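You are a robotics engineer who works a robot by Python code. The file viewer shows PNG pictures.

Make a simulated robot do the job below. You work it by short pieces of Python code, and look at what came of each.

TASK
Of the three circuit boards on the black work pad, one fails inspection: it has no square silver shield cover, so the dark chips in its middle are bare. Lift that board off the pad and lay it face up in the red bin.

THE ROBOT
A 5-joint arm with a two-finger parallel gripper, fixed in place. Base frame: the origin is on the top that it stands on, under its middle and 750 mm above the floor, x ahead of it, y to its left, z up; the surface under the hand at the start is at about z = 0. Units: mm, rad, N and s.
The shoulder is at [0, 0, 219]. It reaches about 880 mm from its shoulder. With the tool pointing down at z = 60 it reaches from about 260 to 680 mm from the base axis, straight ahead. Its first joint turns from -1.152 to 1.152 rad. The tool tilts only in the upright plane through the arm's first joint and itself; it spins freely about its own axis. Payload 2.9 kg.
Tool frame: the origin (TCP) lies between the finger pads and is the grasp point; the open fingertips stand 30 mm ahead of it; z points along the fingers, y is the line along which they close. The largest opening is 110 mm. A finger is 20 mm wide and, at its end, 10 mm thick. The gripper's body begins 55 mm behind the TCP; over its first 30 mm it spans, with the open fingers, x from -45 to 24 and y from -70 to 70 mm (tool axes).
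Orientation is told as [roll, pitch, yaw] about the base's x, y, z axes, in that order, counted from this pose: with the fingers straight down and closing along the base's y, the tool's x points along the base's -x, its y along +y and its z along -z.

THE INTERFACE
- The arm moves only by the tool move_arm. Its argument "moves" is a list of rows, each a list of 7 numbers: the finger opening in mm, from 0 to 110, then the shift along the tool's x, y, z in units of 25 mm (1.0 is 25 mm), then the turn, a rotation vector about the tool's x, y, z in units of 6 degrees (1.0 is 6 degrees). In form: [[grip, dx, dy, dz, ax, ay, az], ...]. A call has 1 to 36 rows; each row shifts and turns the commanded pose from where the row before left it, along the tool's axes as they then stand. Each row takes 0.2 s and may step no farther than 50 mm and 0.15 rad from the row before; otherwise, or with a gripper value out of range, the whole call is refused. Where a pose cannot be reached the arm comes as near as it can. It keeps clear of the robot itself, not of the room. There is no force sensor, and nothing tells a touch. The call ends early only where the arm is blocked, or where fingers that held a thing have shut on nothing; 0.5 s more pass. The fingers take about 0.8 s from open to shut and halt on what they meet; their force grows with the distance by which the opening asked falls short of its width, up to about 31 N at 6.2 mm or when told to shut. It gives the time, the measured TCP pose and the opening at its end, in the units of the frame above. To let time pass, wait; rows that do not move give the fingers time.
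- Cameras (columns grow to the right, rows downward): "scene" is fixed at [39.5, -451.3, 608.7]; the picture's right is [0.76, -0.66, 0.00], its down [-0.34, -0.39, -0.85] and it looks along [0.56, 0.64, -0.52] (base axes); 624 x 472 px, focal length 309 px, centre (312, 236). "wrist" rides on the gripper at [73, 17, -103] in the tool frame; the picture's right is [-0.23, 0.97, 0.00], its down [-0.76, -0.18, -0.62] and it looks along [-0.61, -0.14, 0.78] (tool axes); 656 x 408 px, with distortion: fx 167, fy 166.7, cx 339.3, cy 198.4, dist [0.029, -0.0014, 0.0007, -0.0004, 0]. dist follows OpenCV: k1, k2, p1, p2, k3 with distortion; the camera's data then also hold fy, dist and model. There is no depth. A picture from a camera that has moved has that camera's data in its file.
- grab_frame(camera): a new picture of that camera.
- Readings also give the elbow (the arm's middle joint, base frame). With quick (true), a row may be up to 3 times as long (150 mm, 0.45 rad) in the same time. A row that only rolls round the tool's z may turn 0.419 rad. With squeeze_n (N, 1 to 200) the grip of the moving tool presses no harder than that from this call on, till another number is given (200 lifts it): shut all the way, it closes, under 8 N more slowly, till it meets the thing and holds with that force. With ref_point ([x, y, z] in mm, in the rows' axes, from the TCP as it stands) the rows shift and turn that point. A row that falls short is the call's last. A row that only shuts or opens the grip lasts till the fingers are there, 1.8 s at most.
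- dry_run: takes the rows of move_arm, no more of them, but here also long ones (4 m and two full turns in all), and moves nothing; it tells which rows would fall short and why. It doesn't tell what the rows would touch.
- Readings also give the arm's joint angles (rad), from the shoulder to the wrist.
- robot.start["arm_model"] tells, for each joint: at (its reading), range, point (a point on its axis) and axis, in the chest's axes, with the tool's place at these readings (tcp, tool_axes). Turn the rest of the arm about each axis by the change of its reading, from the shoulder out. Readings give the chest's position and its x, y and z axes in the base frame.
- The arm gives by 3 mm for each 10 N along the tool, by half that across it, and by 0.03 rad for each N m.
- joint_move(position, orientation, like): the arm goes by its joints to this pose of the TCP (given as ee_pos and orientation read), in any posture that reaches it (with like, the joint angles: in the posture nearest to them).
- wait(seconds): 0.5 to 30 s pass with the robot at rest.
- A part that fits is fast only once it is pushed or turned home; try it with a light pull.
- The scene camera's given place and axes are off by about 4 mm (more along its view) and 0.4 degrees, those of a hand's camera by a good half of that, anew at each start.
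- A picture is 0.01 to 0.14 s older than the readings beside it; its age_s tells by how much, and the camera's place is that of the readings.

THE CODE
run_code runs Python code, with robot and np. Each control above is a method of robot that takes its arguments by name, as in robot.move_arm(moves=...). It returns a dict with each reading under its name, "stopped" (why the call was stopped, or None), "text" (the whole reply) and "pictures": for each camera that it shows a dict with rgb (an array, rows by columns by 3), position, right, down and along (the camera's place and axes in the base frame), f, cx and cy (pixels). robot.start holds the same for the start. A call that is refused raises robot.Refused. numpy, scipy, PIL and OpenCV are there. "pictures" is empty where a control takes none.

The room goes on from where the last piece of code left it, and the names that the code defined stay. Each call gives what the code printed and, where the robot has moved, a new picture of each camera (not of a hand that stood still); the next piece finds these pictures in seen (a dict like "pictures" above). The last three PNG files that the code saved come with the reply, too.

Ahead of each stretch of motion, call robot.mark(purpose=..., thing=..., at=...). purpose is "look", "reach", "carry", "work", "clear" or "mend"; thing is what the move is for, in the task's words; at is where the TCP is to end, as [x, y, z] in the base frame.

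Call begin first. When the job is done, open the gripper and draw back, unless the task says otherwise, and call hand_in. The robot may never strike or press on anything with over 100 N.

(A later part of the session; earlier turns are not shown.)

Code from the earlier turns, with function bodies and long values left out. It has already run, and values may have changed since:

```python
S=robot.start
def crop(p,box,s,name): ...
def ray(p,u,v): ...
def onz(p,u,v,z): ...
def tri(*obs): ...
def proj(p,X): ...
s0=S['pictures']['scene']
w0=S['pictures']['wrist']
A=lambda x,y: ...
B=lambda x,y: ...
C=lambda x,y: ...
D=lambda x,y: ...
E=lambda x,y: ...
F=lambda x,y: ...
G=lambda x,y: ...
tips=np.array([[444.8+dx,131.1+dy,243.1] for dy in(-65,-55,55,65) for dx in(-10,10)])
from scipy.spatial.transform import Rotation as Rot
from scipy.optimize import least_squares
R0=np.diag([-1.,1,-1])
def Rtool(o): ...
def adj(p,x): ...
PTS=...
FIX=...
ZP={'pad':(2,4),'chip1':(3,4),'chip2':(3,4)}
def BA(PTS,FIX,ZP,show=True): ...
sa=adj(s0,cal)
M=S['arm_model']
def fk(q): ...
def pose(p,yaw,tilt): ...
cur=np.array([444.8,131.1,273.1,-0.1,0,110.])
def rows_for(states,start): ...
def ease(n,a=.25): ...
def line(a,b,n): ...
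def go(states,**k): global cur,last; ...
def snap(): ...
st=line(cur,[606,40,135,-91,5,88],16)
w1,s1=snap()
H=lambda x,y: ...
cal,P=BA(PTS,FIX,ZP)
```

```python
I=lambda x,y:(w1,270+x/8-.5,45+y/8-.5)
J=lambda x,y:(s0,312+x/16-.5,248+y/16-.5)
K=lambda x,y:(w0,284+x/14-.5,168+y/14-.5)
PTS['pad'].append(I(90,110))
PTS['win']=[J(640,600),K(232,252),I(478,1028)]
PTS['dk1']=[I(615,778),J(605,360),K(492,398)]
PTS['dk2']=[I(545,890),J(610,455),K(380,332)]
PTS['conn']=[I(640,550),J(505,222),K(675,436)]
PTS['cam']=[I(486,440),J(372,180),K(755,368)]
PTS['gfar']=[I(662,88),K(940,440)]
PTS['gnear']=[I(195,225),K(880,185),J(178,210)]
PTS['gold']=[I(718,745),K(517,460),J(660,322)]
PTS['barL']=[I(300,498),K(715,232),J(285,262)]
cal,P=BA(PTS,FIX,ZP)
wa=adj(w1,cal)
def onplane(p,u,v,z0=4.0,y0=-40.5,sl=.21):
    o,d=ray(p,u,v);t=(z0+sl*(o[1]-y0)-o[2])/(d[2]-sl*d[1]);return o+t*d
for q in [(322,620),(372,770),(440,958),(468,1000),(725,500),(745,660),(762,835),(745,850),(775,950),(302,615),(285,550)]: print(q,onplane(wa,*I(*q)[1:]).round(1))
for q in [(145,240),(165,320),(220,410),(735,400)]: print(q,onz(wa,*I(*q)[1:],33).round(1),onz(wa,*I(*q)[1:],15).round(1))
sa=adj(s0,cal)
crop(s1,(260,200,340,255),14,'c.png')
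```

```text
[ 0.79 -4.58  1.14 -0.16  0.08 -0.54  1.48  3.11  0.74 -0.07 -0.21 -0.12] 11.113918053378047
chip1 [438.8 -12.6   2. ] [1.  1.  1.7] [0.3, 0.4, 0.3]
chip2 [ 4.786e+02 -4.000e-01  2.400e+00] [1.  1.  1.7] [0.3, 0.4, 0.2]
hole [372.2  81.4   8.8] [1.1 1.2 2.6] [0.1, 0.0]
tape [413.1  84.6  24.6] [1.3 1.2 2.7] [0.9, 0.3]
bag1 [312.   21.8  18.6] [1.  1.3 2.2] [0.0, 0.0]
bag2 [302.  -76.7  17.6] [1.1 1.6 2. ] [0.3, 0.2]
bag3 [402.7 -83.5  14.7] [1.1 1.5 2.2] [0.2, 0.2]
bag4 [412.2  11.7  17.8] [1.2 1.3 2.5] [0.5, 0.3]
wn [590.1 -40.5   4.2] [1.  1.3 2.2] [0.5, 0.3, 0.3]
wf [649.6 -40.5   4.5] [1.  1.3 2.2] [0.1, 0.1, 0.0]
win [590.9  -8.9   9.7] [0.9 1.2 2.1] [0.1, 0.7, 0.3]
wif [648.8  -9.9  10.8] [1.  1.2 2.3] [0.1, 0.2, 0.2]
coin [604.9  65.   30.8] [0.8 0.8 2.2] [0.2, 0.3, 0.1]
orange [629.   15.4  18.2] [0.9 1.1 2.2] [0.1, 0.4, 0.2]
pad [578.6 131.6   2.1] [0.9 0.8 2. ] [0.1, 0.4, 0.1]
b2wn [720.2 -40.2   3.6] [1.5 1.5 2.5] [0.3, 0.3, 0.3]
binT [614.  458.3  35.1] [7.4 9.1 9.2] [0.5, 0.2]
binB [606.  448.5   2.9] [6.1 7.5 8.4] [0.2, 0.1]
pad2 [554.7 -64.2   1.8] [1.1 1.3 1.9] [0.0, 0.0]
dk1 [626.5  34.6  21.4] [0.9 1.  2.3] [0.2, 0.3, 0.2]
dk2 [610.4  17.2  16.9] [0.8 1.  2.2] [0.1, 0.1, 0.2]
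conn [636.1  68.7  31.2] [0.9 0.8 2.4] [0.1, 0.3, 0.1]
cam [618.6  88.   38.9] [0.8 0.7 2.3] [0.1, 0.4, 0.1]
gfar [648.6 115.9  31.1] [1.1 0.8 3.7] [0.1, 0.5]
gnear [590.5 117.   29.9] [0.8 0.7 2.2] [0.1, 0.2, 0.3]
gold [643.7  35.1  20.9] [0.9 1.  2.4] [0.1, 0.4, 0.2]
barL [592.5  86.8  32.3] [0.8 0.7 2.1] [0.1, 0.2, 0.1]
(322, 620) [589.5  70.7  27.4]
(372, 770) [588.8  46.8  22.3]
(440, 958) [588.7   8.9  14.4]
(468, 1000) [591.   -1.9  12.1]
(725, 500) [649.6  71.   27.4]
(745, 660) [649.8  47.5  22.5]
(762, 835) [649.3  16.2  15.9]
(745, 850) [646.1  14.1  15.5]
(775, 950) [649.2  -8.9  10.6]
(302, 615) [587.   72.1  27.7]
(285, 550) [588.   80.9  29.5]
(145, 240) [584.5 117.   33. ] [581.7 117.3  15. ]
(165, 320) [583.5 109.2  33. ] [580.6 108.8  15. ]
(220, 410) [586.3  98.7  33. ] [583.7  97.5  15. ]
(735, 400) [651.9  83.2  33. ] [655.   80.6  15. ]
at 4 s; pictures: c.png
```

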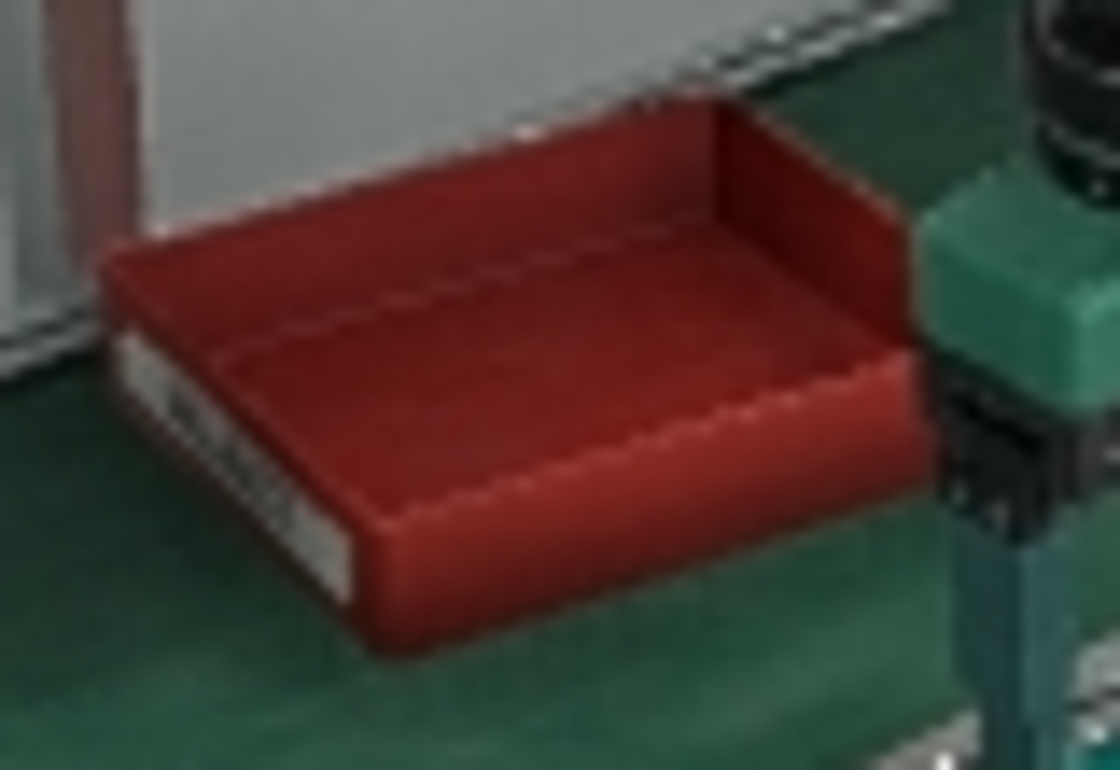

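```python
L=lambda x,y:(260+x/14-.5,200+y/14-.5)
print([onz(sa,*L(*q),0).round() for q in [(385,668),(112,380)]],onz(sa,*C(668,378)[1:],0).round(),onz(sa,*L(715,215),2).round())
for z in(38,40,42): print(z,[onz(sa,*q,z).round() for q in [L(378,528),C(672,300)[1:],L(717,88),L(97,258)]],onz(adj(w0,cal),*D(905,248)[1:],z).round())
print(onz(adj(w0,cal),*D(790,178)[1:],0).round(),onz(adj(w0,cal),*D(240,207)[1:],0).round(),onz(adj(w0,cal),*D(360,270)[1:],40).round())
gp=np.array([618.2,52.3,40,-90.2,5,84])
Rg=pose(gp[:3],gp[3],gp[4])
BP=np.array([[589,-40.5,3],[649.5,-40.5,3],[583,117,33],[652,117,33],[583,123,7],[652,123,7],[583,97,2],[652,97,2]],float)
BT=(BP-gp[:3])@Rg
c0=np.array([584,291.]);a=np.radians(-9.3);U=np.array([[np.cos(a),np.sin(a)],[-np.sin(a),np.cos(a)]])
def chk(p,yaw,tilt,op=76):
    p=np.array(p,float);R=pose(p,yaw,tilt);X=BT@R.T+p
    Fp=np.array([[x,s*(op/2+t),z] for x in(-10,10) for s in(-1,1) for t,z in((10,30),(18,0))])@R.T+p
    print(p,yaw,tilt,'wrist',np.linalg.norm(p-201*R[:,2]-[0,0,219]).round(1))
    print(' board uvz',np.c_[(X[:,:2]-c0)@U.T,X[:,2]].round().tolist())
    print(' finger min',np.c_[(Fp[:,:2]-c0)@U.T,Fp[:,2]].min(0).round())
chk([682,354,50],2,27)
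chk([686,352,50],-4,27)
chk([690,352,50],10,28)
```

```text
[array([579., 288.,   0.]), array([611., 455.,   0.])] [778. 256.   0.] [802. 415.   2.]
38 [array([583., 293.,  38.]), array([784., 262.,  38.]), array([811., 425.,  38.]), array([611., 458.,  38.])] [613. 456.  38.]
40 [array([581., 290.,  40.]), array([782., 259.,  40.]), array([809., 422.,  40.]), array([609., 455.,  40.])] [611. 454.  40.]
42 [array([579., 288.,  42.]), array([779., 257.,  42.]), array([806., 418.,  42.]), array([607., 452.,  42.])] [610. 452.  42.]
[608. 451.  -0.] [580. 298.   0.] [584. 315.  40.]
[682. 354.  50.] 2 27 wrist 677.2
 board uvz [[190.0, 69.0, 52.0], [178.0, 128.0, 59.0], [38.0, 36.0, 13.0], [24.0, 103.0, 21.0], [43.0, 40.0, -13.0], [29.0, 107.0, -5.0], [68.0, 45.0, -7.0], [54.0, 112.0, 1.0]]
 finger min [64. 23. 10.]
[686. 352.  50.] -4 27 wrist 679.9
 board uvz [[193.0, 58.0, 49.0], [187.0, 118.0, 58.0], [38.0, 41.0, 13.0], [30.0, 109.0, 23.0], [42.0, 46.0, -13.0], [35.0, 113.0, -3.0], [68.0, 47.0, -8.0], [61.0, 115.0, 3.0]]
 finger min [74. 22.  8.]
[690. 352.  50.] 10 28 wrist 680.3
 board uvz [[198.0, 82.0, 58.0], [179.0, 139.0, 61.0], [54.0, 28.0, 12.0], [32.0, 93.0, 16.0], [60.0, 32.0, -14.0], [37.0, 97.0, -10.0], [84.0, 40.0, -6.0], [61.0, 105.0, -2.0]]
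 finger min [66. 23. 12.]
at 4 s; pictures: none, as the robot has not moved
```

```python
gp=np.array([618.5,55.3,41.5,-90.3,6,82])
def bez(pts,n,a=.25):
    pts=np.array(pts,float)
    def f(t):
        q=pts.copy()
        while len(q)>1:q=q[:-1]*(1-t)+q[1:]*t
        return q[0]
    return [f(t) for t in ease(n,a)]
m=gp.copy();m[2]=105;m2=gp.copy();m2[2]=70
robot.mark(purpose='reach',thing='circuit board without shield cover',at=[618.5,55.3,41.5])
go(bez([cur,m,m2,gp],10))
w2,s2=snap()
crop(w2,(220,20,470,250),4,'a.png')
crop(s2,(305,225,385,305),12,'b.png')
```

```text
time_s: 6.2
ee_pos: [618.9, 55.4, 41.9]
orientation: [0.104, 0.009, -1.573]
gripper_width: 83.2
joint angles: [-0.089, 0.953, 0.0, 1.161, 0.0, 0.925, 1.663]
elbow: [292.4, 26.0, 394.1]
joints allow a turn about the tool's z of: [1.222, -4.538]
chest position: [-0.2, -0.2, 220.5]
chest axes: [[1.0, 0.0, 0.0], [0.0, 1.0, 0.0], [0.0, 0.0, 1.0]]
cmd [618.5  55.3  41.5 -90.3   6.   82. ] rot err [-0.05  0.01  0.14]
at 6 s; pictures: scene, wrist, a.png, b.png
```

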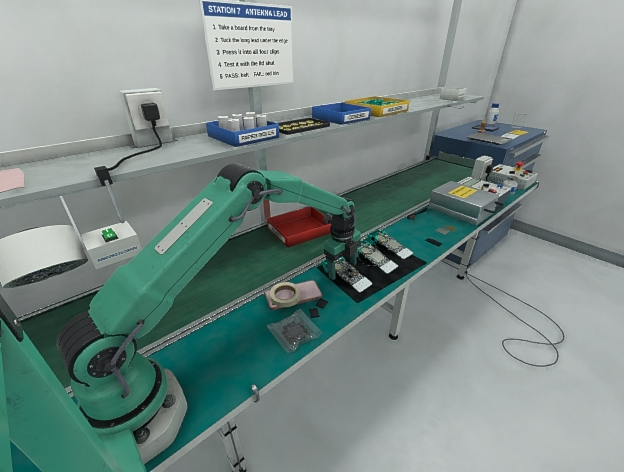

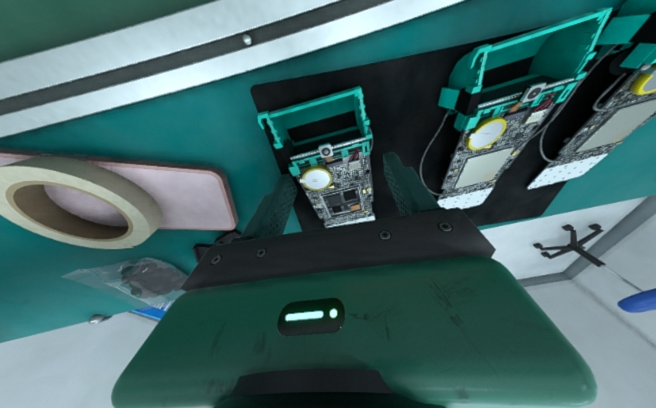

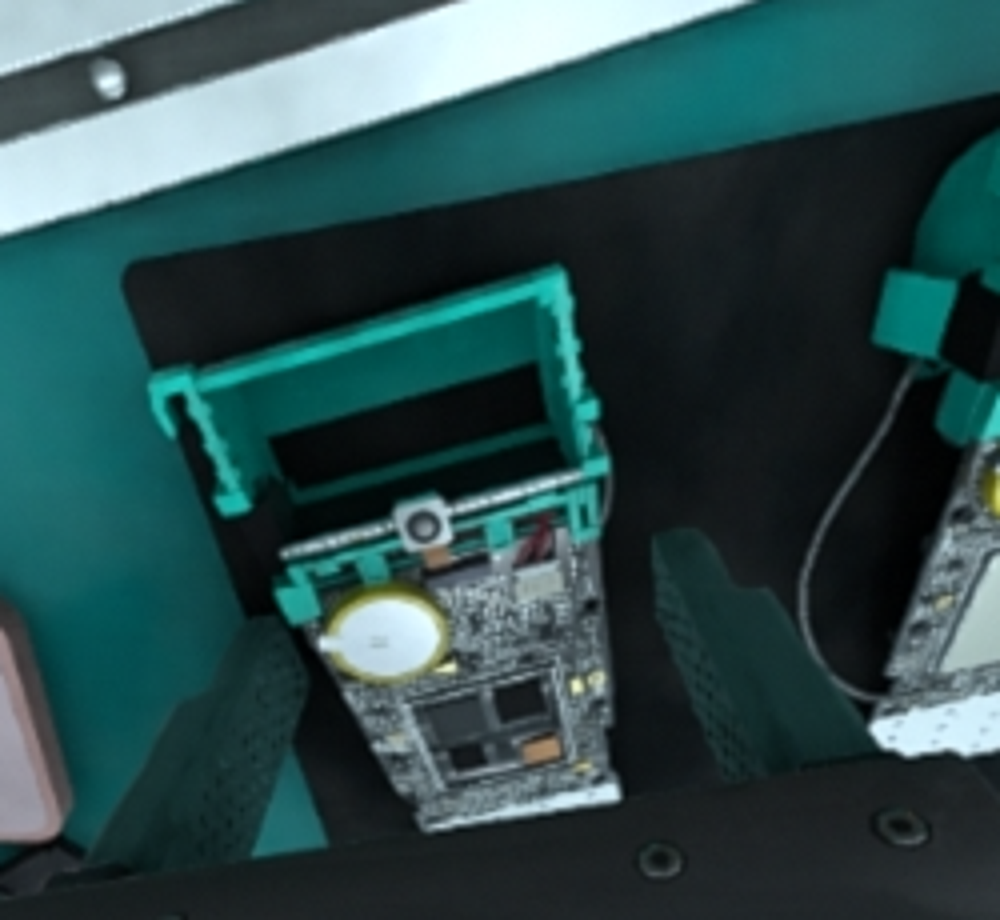

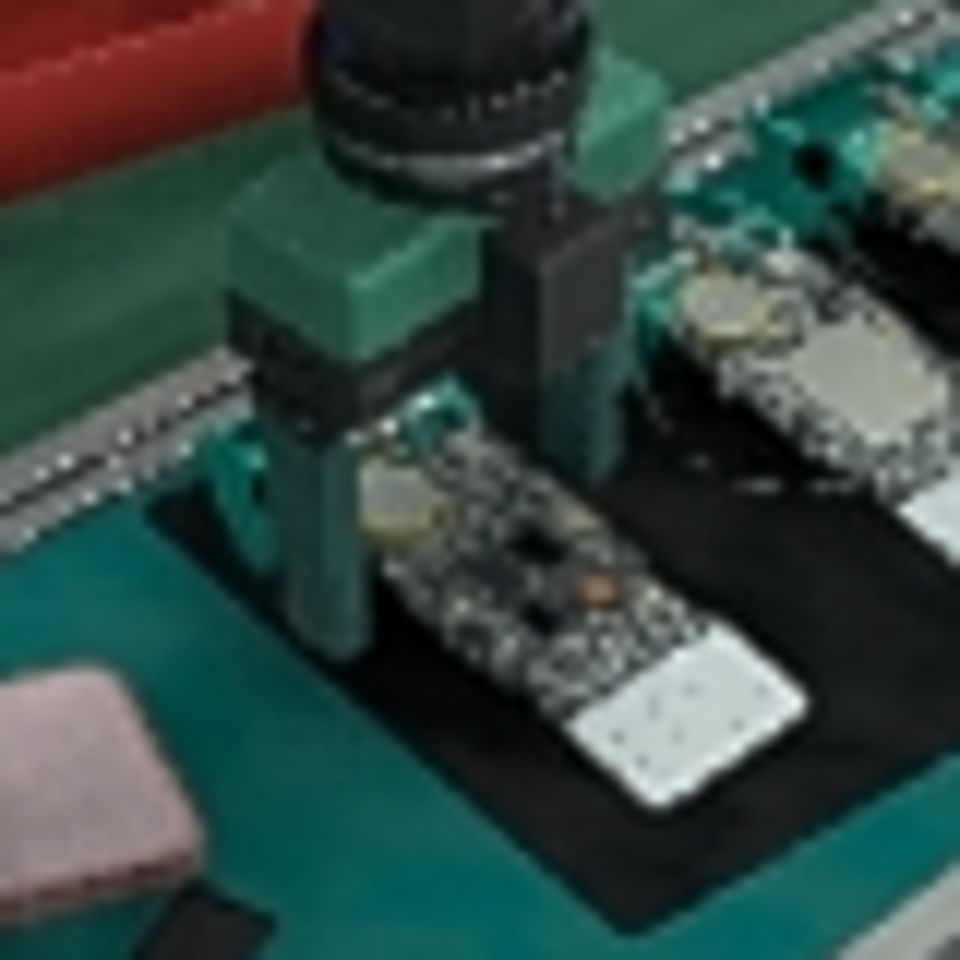

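```python
N=lambda x,y:(w2,220+x/4-.5,20+y/4-.5)
for n,q in dict(coin=(386,636),cam=(422,525),orange=(541,749),dk1=(521,699),dk2=(466,755),gfar=(562,266),gnear=(188,368),barL=(281,553),gold=(588,682),pad=(120,264)).items():
    print(n,((proj(adj(w2,cal),P[n])[0]+.5-[220,20])*4).round(),q);PTS[n].append(N(*q))
Rt=w2['Rt'];t=w2['tcp']
FIX2=FIX+[(N(653,537),t+Rt@[10,41.6,30]),(N(287,618),t+Rt@[10,-41.6,30]),(N(308,682),t+Rt@[-10,-41.6,30])]
cal,P=BA(PTS,FIX2,ZP)
```

```text
coin [376. 634.] (386, 636)
cam [409. 521.] (422, 525)
orange [531. 749.] (541, 749)
dk1 [508. 700.] (521, 699)
dk2 [458. 758.] (466, 755)
gfar [551. 265.] (562, 266)
gnear [172. 365.] (188, 368)
barL [268. 551.] (281, 553)
gold [579. 679.] (588, 682)
pad [103. 259.] (120, 264)
[-2.19 -3.31  0.53 -0.04  0.03 -0.78  4.47  0.59  0.07 -0.81 -0.7   0.07] 28.40625092010231
chip1 [438.8 -10.8   1.2] [1.  1.  1.7] [0.4, 0.5, 0.3]
chip2 [478.6   1.2   2. ] [0.9 0.9 1.6] [0.4, 0.4, 0.2]
hole [372.2  83.6   8.5] [0.9 1.1 2.5] [0.2, 0.1]
tape [413.   86.4  24.6] [1.3 1.2 2.7] [1.0, 0.4]
bag1 [311.9  24.3  17.9] [0.8 1.2 2.2] [0.1, 0.0]
bag2 [301.6 -73.8  15.9] [0.9 1.4 2. ] [0.1, 0.1]
bag3 [402.3 -81.2  13.3] [1.2 1.5 2.1] [0.5, 0.3]
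bag4 [412.   13.7  17.3] [1.1 1.2 2.3] [0.3, 0.2]
wn [589.8 -39.9   4.3] [1.  1.4 2. ] [0.5, 0.6, 0.4]
wf [649.6 -40.3   4.9] [1.1 1.3 2. ] [0.2, 0.4, 0.2]
win [590.8  -8.2   9.8] [0.9 1.2 1.9] [0.1, 1.0, 0.3]
wif [648.9  -9.6  11.2] [1.  1.2 2.1] [0.2, 0.5, 0.3]
coin [605.1  66.   31.2] [0.6 0.8 1.5] [0.2, 0.3, 0.4, 0.2]
orange [629.7  15.8  18.6] [0.8 1.1 1.6] [0.2, 0.3, 0.6, 0.5]
pad [579.9 132.5   1.6] [0.8 0.6 1.7] [0.3, 0.2, 0.9, 0.4]
b2wn [720.8 -40.5   4.4] [1.3 1.4 2.1] [0.1, 0.2, 0.1]
binT [625.  472.3  28. ] [8.  9.8 9.8] [0.7, 0.3]
binB [615.5 460.7  -3.6] [6.1 7.7 8.4] [0.1, 0.1]
pad2 [554.3 -63.6   2. ] [1.1 1.3 1.7] [0.0, 0.0]
dk1 [627.8  34.9  21.2] [0.8 1.  1.6] [1.1, 0.0, 0.0, 0.5]
dk2 [610.8  17.9  16.4] [0.7 1.  1.6] [0.4, 0.2, 0.1, 0.3]
conn [636.2  69.7  31.8] [0.9 0.8 2.2] [0.1, 0.2, 0.3]
cam [618.9  89.   39.7] [0.6 0.7 1.6] [0.4, 0.3, 0.1, 0.3]
gfar [649.  117.3  32.3] [1.  0.7 3.3] [0.6, 0.4, 0.3]
gnear [591.3 118.2  29.8] [0.7 0.6 1.7] [0.7, 0.3, 0.4, 0.2]
gold [644.1  35.6  22. ] [0.7 1.1 1.7] [0.5, 0.3, 0.1, 0.4]
barL [593.   88.   32.2] [0.6 0.7 1.5] [0.5, 0.1, 0.0, 0.2]
at 6 s; pictures: none, as the robot has not moved
```

```python
s=cur.copy();s[5]=0
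r=go([s],squeeze_n=11)
w3,s3=snap()
crop(w3,(220,20,470,250),4,'a.png')
if 55<r['gripper_width']<65:
    robot.mark(purpose='carry',thing='circuit board without shield cover',at=[679,345,42])
    s=cur.copy();s[2]=105;s[0]-=3;s[1]+=5
    go(line(cur,s,6))
    w4,s4=snap()
    crop(w4,(220,20,470,250),4,'b.png')
    crop(s4,(300,205,400,305),10,'c.png')
```

```text
time_s: 8.3
ee_pos: [619.0, 55.3, 41.8]
orientation: [0.104, 0.009, -1.573]
gripper_width: 59.7
joint angles: [-0.089, 0.953, 0.0, 1.161, 0.0, 0.925, 1.663]
elbow: [292.4, 26.0, 394.1]
joints allow a turn about the tool's z of: [1.222, -4.538]
chest position: [-0.2, -0.2, 220.5]
chest axes: [[1.0, 0.0, 0.0], [0.0, 1.0, 0.0], [0.0, 0.0, 1.0]]
cmd [618.5  55.3  41.5 -90.3   6.    0. ] rot err [-0.05  0.01  0.14]
time_s: 9.9
ee_pos: [615.2, 59.1, 105.6]
orientation: [0.104, 0.011, -1.573]
gripper_width: 59.7
joint angles: [-0.098, 0.855, 0.0, 1.141, 0.0, 1.04, 1.672]
elbow: [273.4, 26.3, 420.0]
joints allow a turn about the tool's z of: [1.222, -4.538]
chest position: [-0.2, -0.2, 220.5]
chest axes: [[1.0, 0.0, 0.0], [0.0, 1.0, 0.0], [0.0, 0.0, 1.0]]
cmd [615.5  60.3 105.  -90.3   6.    0. ] rot err [0.02 0.01 0.14]
at 10 s; pictures: scene, wrist, a.png, b.png, c.png
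```

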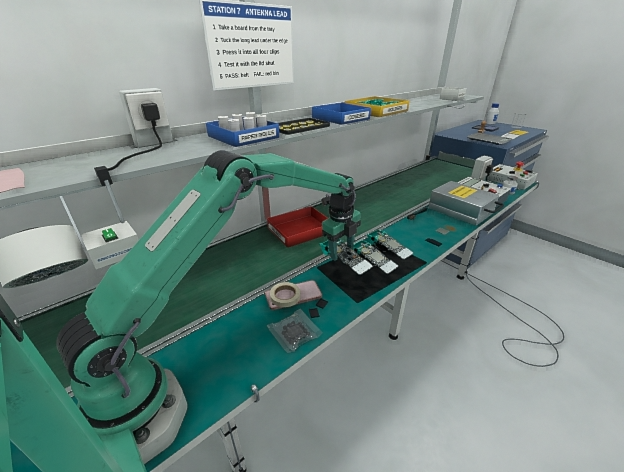

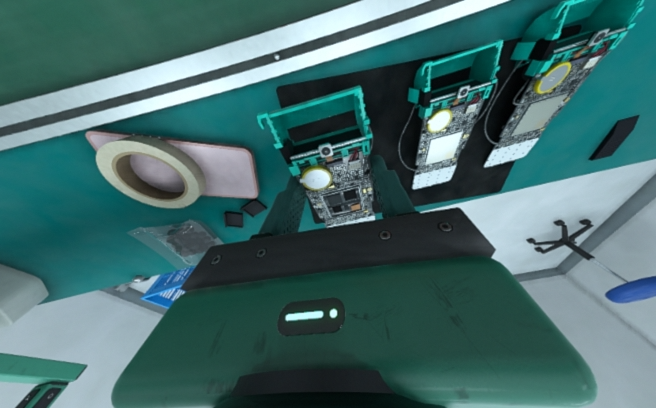

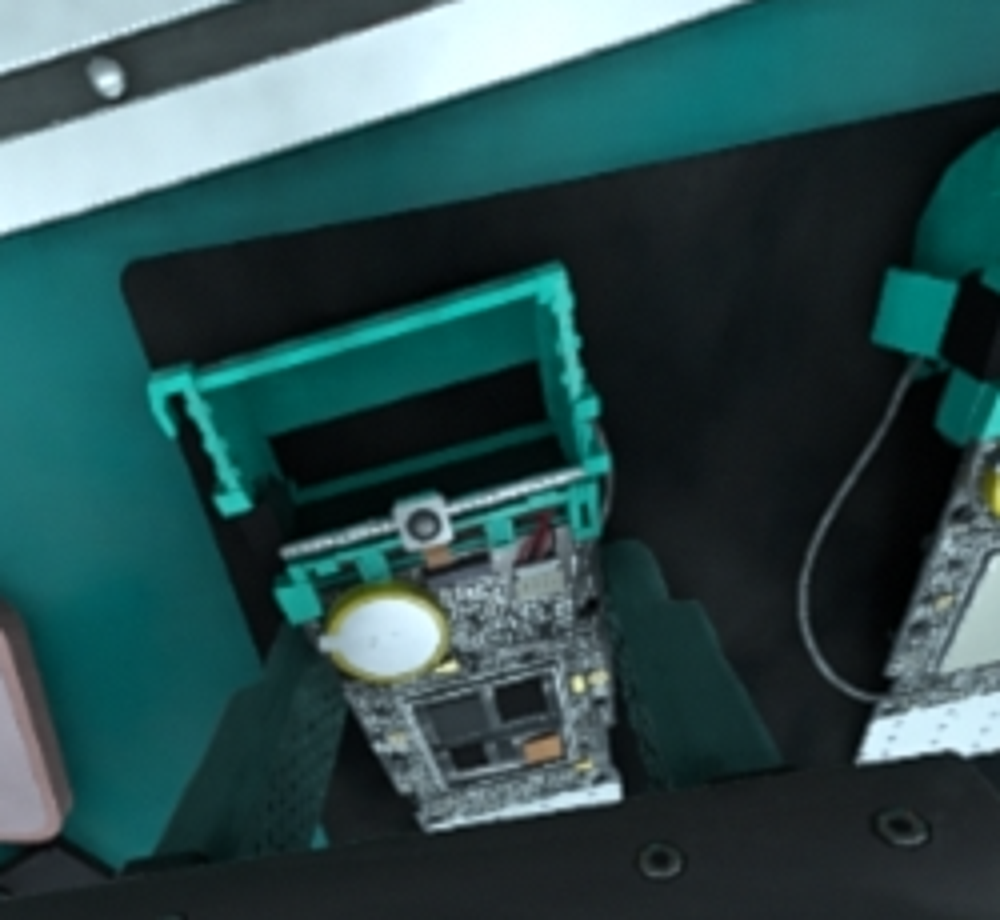

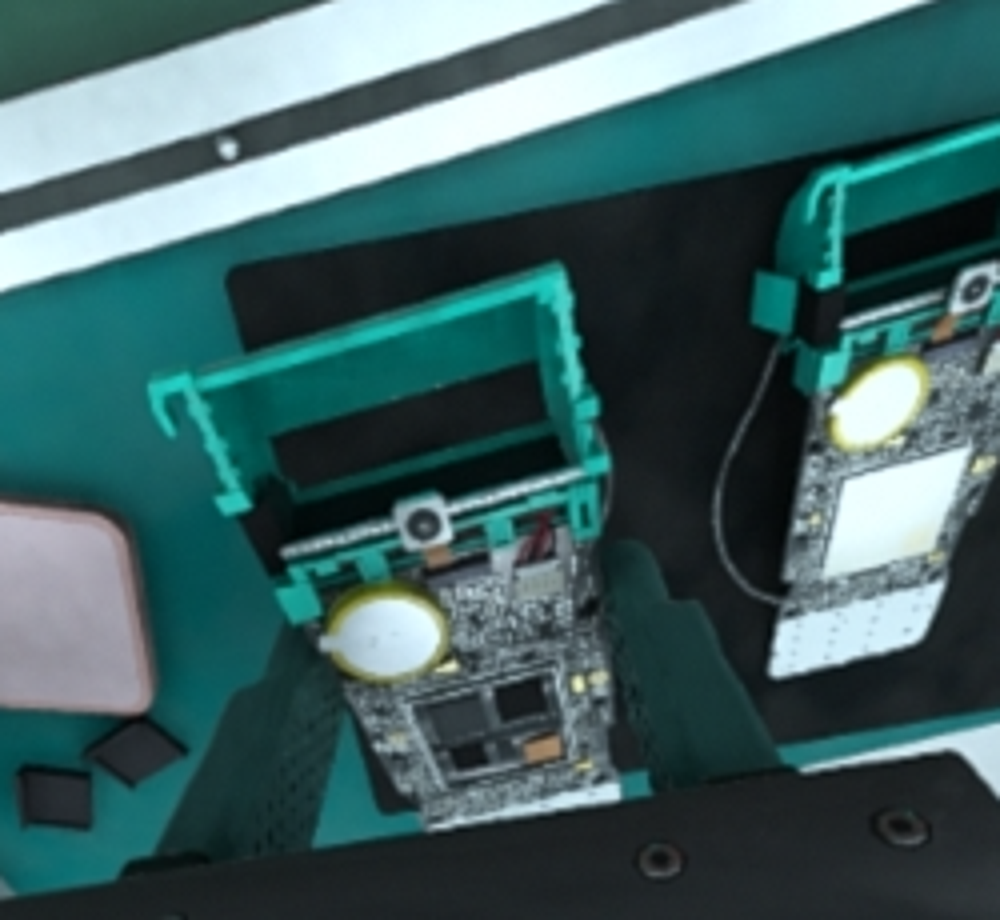

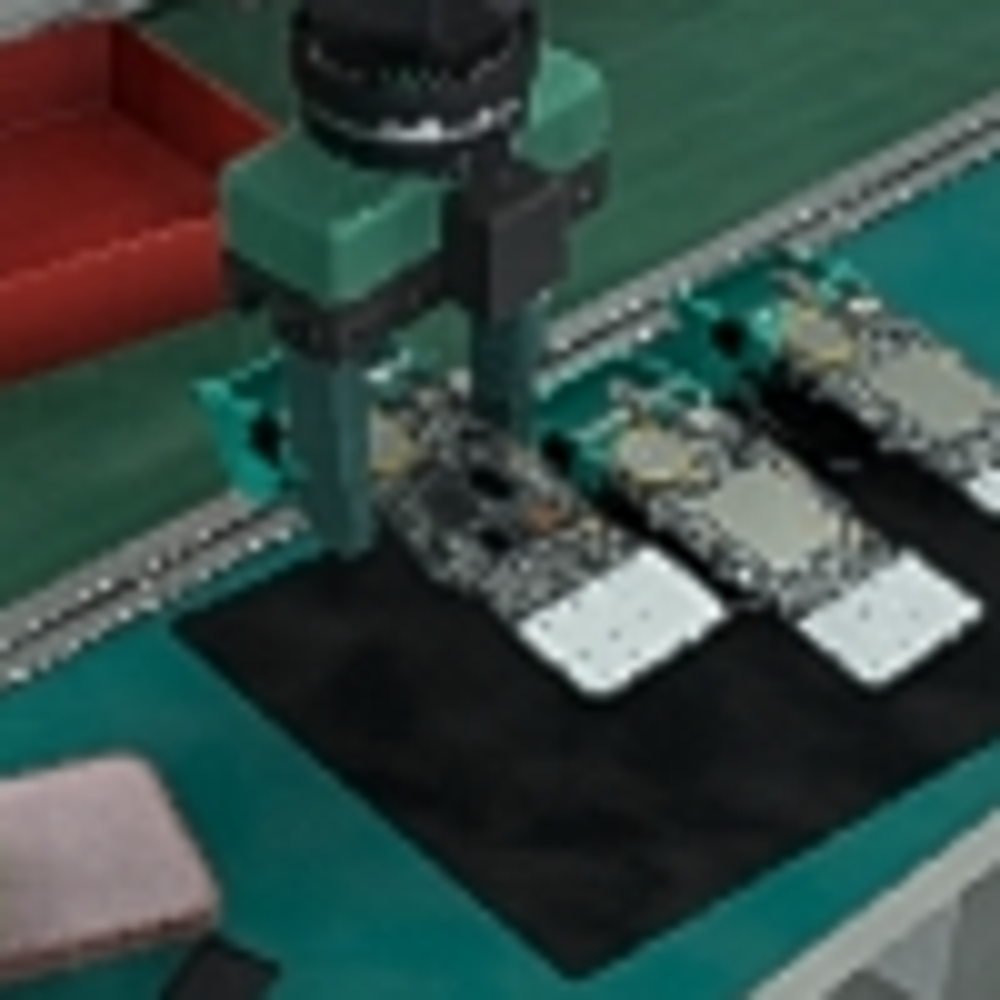

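```python
crop(s4,(390,50,510,180),8,'a.png')
crop(s4,(0,80,330,290),4,'b.png')
crop(w0,(470,0,656,300),4,'c.png')
```

```text
at 10 s; pictures: a.png, b.png, c.png
```

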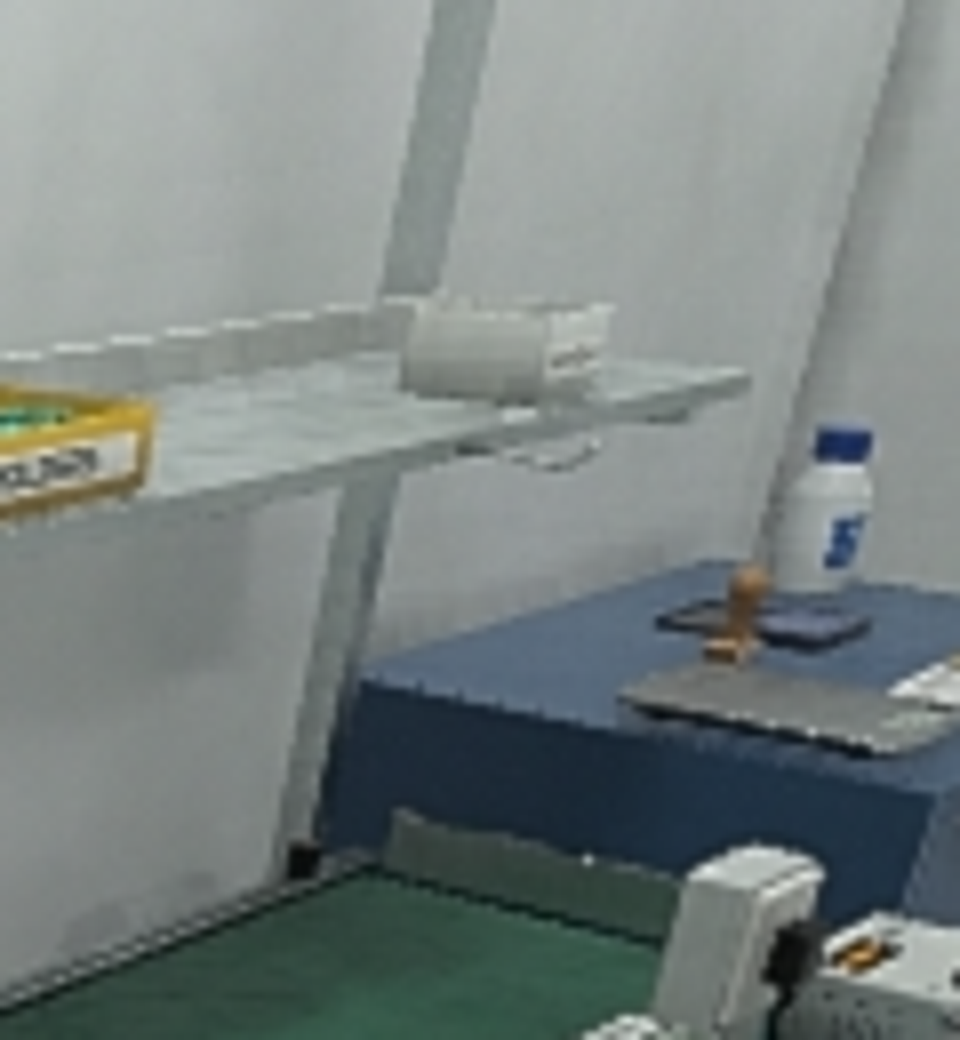

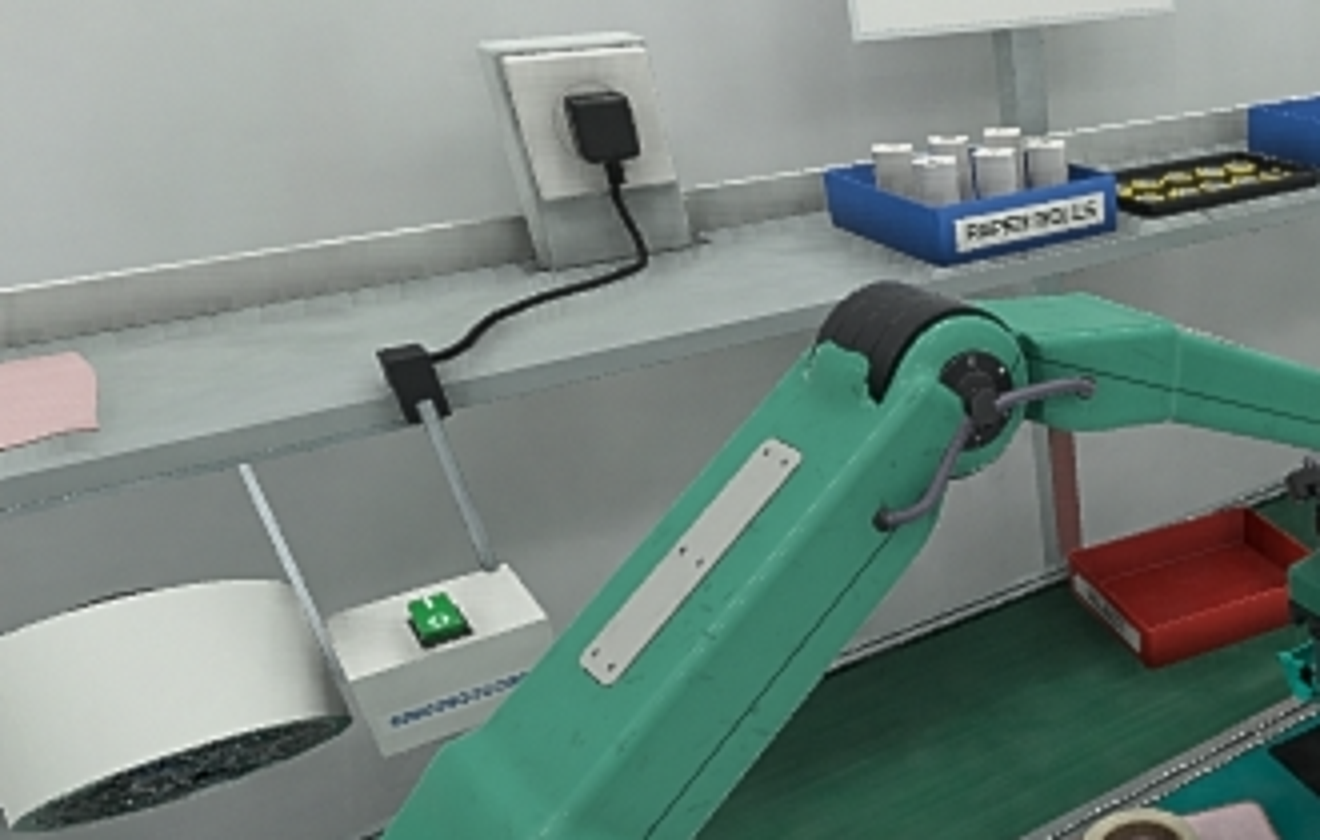

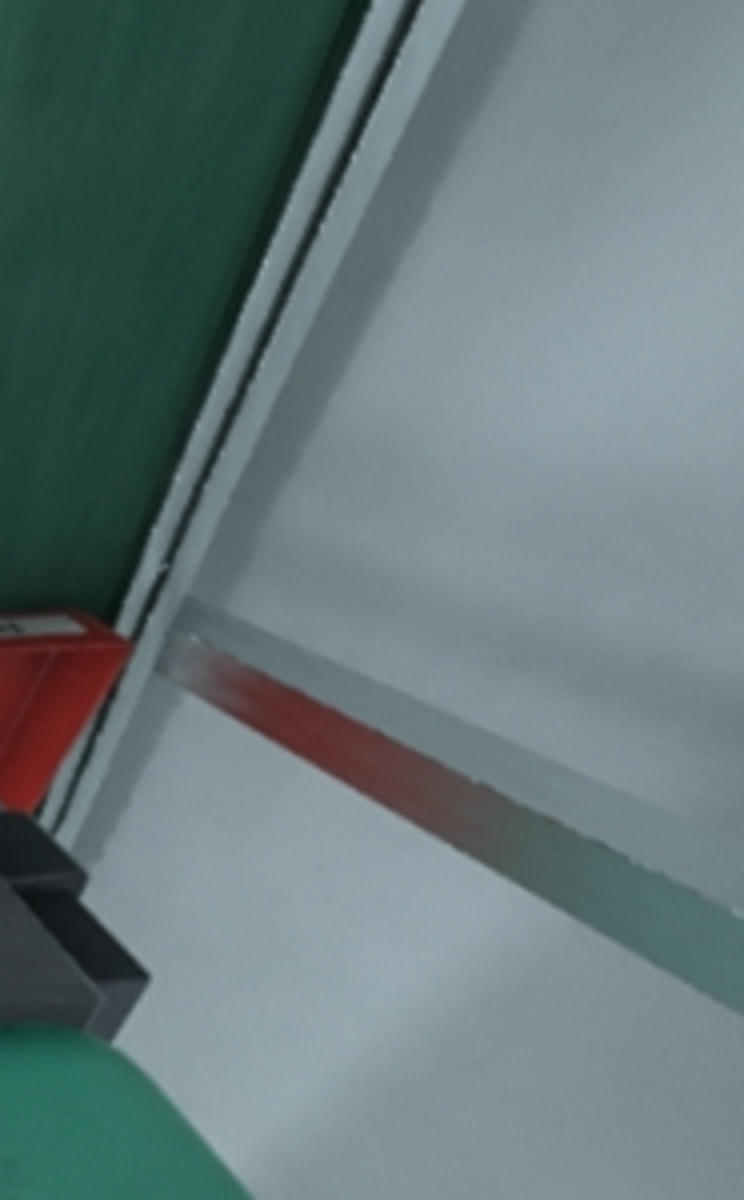

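```python
sa=adj(s0,cal)
p1=onz(sa,1064/4,80+565/4,0);p2=onz(sa,390+300/8,50+875/8,0);print(p1,p2, onz(adj(w0,cal),470+175/4,628/4,0))
dv=(p2-p1)/np.linalg.norm(p2-p1);nv=np.array([-dv[1],dv[0],0]);print(dv)
def onv(u,v,off=0):
    o,d=ray(sa,u,v);return o+d*((p1-o)@nv-off)/(d@nv)
for q in [(0,80+350/4),(500/4,80+268/4),(800/4,80+215/4),(390+380/8,50+352/8)]: print('back',onv(*q).round(),onv(*q,-30).round())
for z in (330,345,360):
  print(z,[onz(sa,*q,z).round() for q in [(0,80+482/4),(800/4,80+303/4),(1300/4,80+195/4),(390+748/8,50+372/8)]])
print('wrist top now',[((proj(sa,[597,58,z])[0])).round() for z in(305,340,360)])
crop(s4,(260,150,400,270),7,'a.png')
```

```text
[634.67266903 498.9599698    0.        ] [1864.24537676  494.50721314    0.        ] [642.73964311 520.44441397   0.        ]
[ 0.99999344 -0.00362136  0.        ]
back [-38. 501. 381.] [-41. 531. 374.]
back [216. 500. 380.] [221. 530. 372.]
back [427. 500. 381.] [439. 530. 374.]
back [1830.  495.  382.] [1886.  524.  375.]
330 [array([-60., 435., 330.]), array([396., 454., 330.]), array([924., 463., 330.]), array([2352.,  446.,  330.])]
345 [array([-54., 388., 345.]), array([377., 405., 345.]), array([876., 413., 345.]), array([2227.,  398.,  345.])]
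360 [array([-49., 340., 360.]), array([357., 356., 360.]), array([829., 364., 360.]), array([2103.,  350.,  360.])]
wrist top now [array([342., 184.]), array([342., 171.]), array([343., 163.])]
at 10 s; pictures: a.png
```

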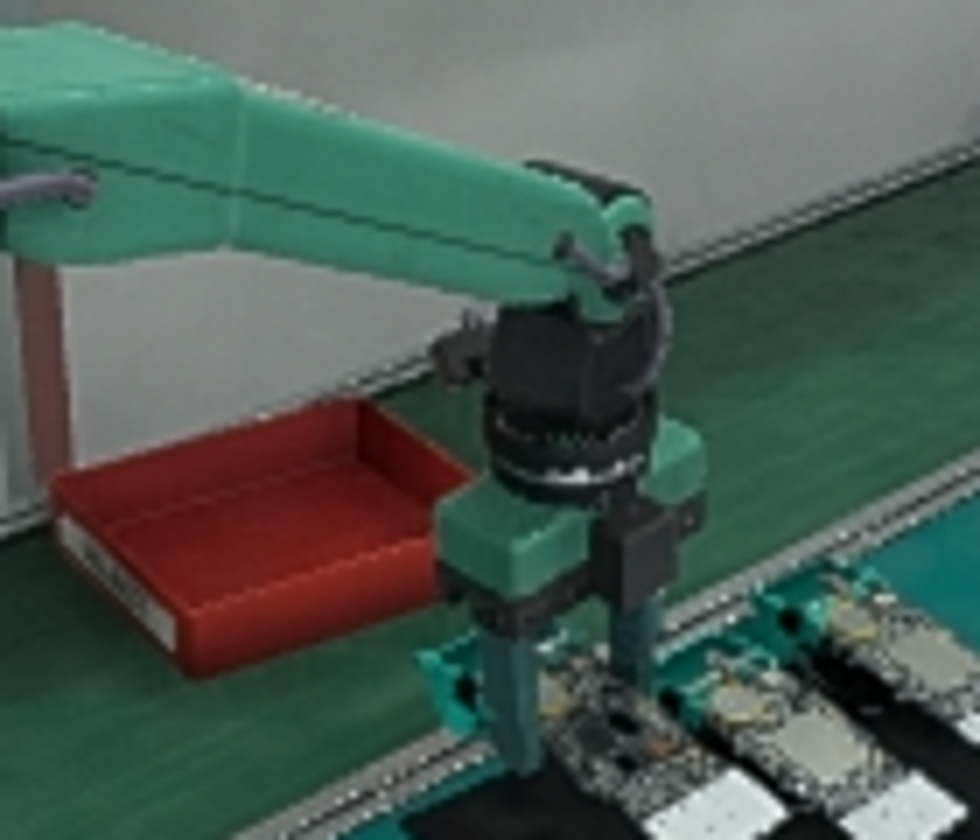

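```python
def onx(u,v,x):
    o,d=ray(sa,u,v);return (o+d*(x-o[0])/d[0]).round()
for x in (1830,1850,1870): print(onx(390+688/8,50+420/8,x),onx(390+625/8,50+423/8,x))
print([onz(sa,*q,381).round() for q in [(800/4,80+303/4),(1300/4,80+195/4),(390+748/8,50+372/8)]])
crop(s4,(430,80,495,120),16,'a.png')
crop(s2,(220,120,340,180),9,'b.png')
print('bracket px',((proj(sa,[[630,300,365],[630,300,345],[630,300,325],[630,490,345],[630,490,300]])+.5-[220,120])*9).round())
Rg=pose(gp[:3],gp[3],gp[4])
BP=np.array([[589,-40.5,3],[649.5,-40.5,3],[584,119,31],[650,119,31],[589,120,10],[650,120,10],[583,107,2],[650,107,2]],float)
BT=(BP-gp[:3])@Rg
c0=np.array([583,292.])
chk([677,344,58],9,24,72)
chk([675,344,106],9,24,72)
```

```text
[1830.  273.  361.] [1830.  313.  355.]
[1850.  281.  359.] [1850.  321.  353.]
[1870.  289.  356.] [1870.  330.  350.]
[array([330., 288., 381.]), array([762., 295., 381.]), array([1929.,  282.,  381.])]
bracket px [[657. 188.]
 [659. 247.]
 [661. 305.]
 [352. 146.]
 [363. 262.]]
[677. 344.  58.] 9 24 wrist 678.0
 board uvz [[192.0, 70.0, 60.0], [173.0, 127.0, 61.0], [43.0, 18.0, 22.0], [23.0, 81.0, 24.0], [48.0, 26.0, 3.0], [30.0, 84.0, 4.0], [64.0, 25.0, 0.0], [44.0, 88.0, 2.0]]
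 finger min [57. 13. 21.]
[675. 344. 106.] 9 24 wrist 679.5
 board uvz [[190.0, 69.0, 108.0], [171.0, 127.0, 109.0], [41.0, 18.0, 70.0], [21.0, 81.0, 72.0], [46.0, 25.0, 51.0], [28.0, 83.0, 52.0], [62.0, 24.0, 48.0], [42.0, 88.0, 50.0]]
 finger min [55. 13. 69.]
at 10 s; pictures: a.png, b.png
```

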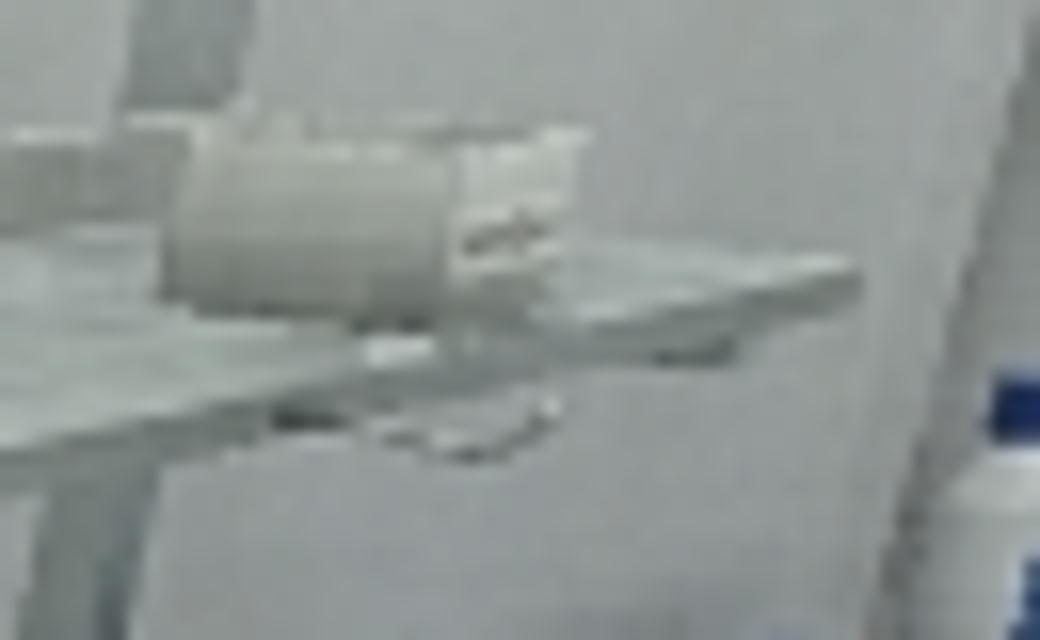

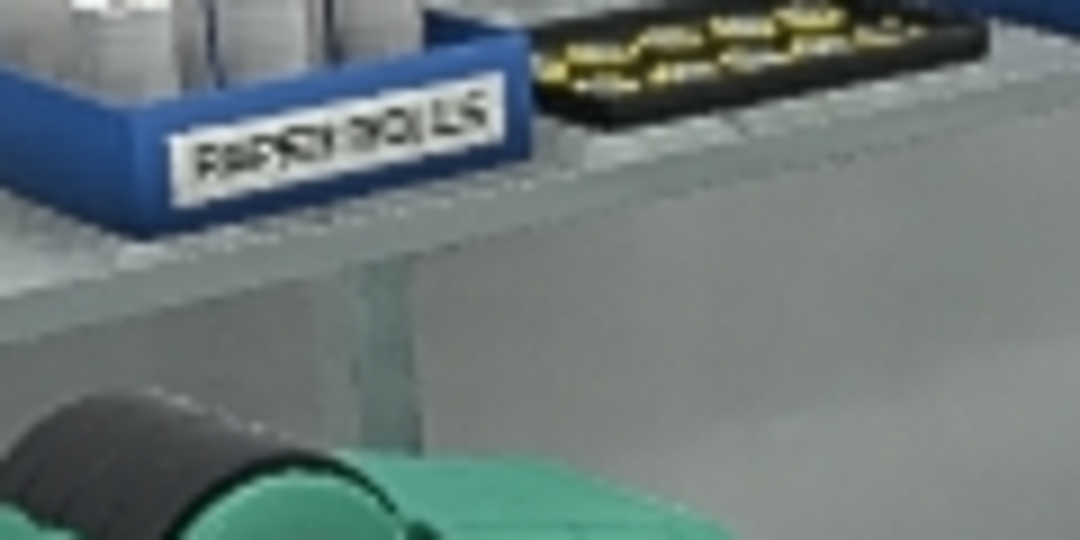

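```python
tg=np.array([674,347,115,8,25.5,0]);m=(cur+tg)/2;m[2]=130;m[0]-=10
st=bez([cur,m,tg],19)
for s in st[::2]:
    R=pose(s[:3],s[3],s[4]);w=s[:3]-201*R[:,2];X=BT@R.T+s[:3];print(s.round(),w.round(),np.linalg.norm(w-[0,0,219]).round(),X[:,2].min().round())
d=robot.dry_run(moves=rows_for(st,cur))['text'];print(d)
if 'every row is in reach' in d:
    robot.mark(purpose='carry',thing='circuit board without shield cover, to the red bin',at=[676,347,44])
    go(st)
    w5,s5=snap()
    crop(w5,(190,20,520,260),4,'a.png')
    crop(s5,(250,130,370,260),8,'b.png')
```

```text
[616.  62. 105. -90.   6.   0.] [594.  60. 305.] 604.0 66.0
[618.  79. 108. -84.   7.   0.] [593.  76. 308.] 604.0 67.0
[623. 113. 113. -72.  10.   0.] [590. 107. 311.] 607.0 70.0
[630. 153. 117. -58.  12.   0.] [588. 143. 313.] 613.0 70.0
[638. 194. 120. -45.  15.   0.] [588. 178. 314.] 621.0 69.0
[646. 234. 121. -31.  18.   0.] [588. 213. 312.] 633.0 67.0
[655. 274. 120. -17.  21.   0.] [590. 247. 308.] 646.0 64.0
[665. 313. 118.  -4.  23.   0.] [593. 279. 303.] 661.0 60.0
[672. 339. 116.   5.  25.   0.] [596. 300. 298.] 672.0 57.0
[674. 347. 115.   8.  26.   0.] [597. 307. 296.] 676.0 56.0
every row is in reach
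time_s: 14.0
ee_pos: [673.4, 347.0, 114.8]
orientation: [0.155, -0.416, 0.105]
gripper_width: 59.7
joint angles: [-0.475, 1.227, 0.0, 0.454, 0.0, 1.018, 0.337]
elbow: [293.6, 152.0, 306.2]
joints allow a turn about the tool's z of: [2.618, -3.316]
chest position: [-0.2, -0.2, 220.5]
chest axes: [[1.0, 0.0, 0.0], [0.0, 1.0, 0.0], [0.0, 0.0, 1.0]]
cmd [674.  347.  115.    8.   25.5   0. ] rot err [-0.06  0.14 -0.1 ]
at 14 s; pictures: scene, wrist, a.png, b.png
```

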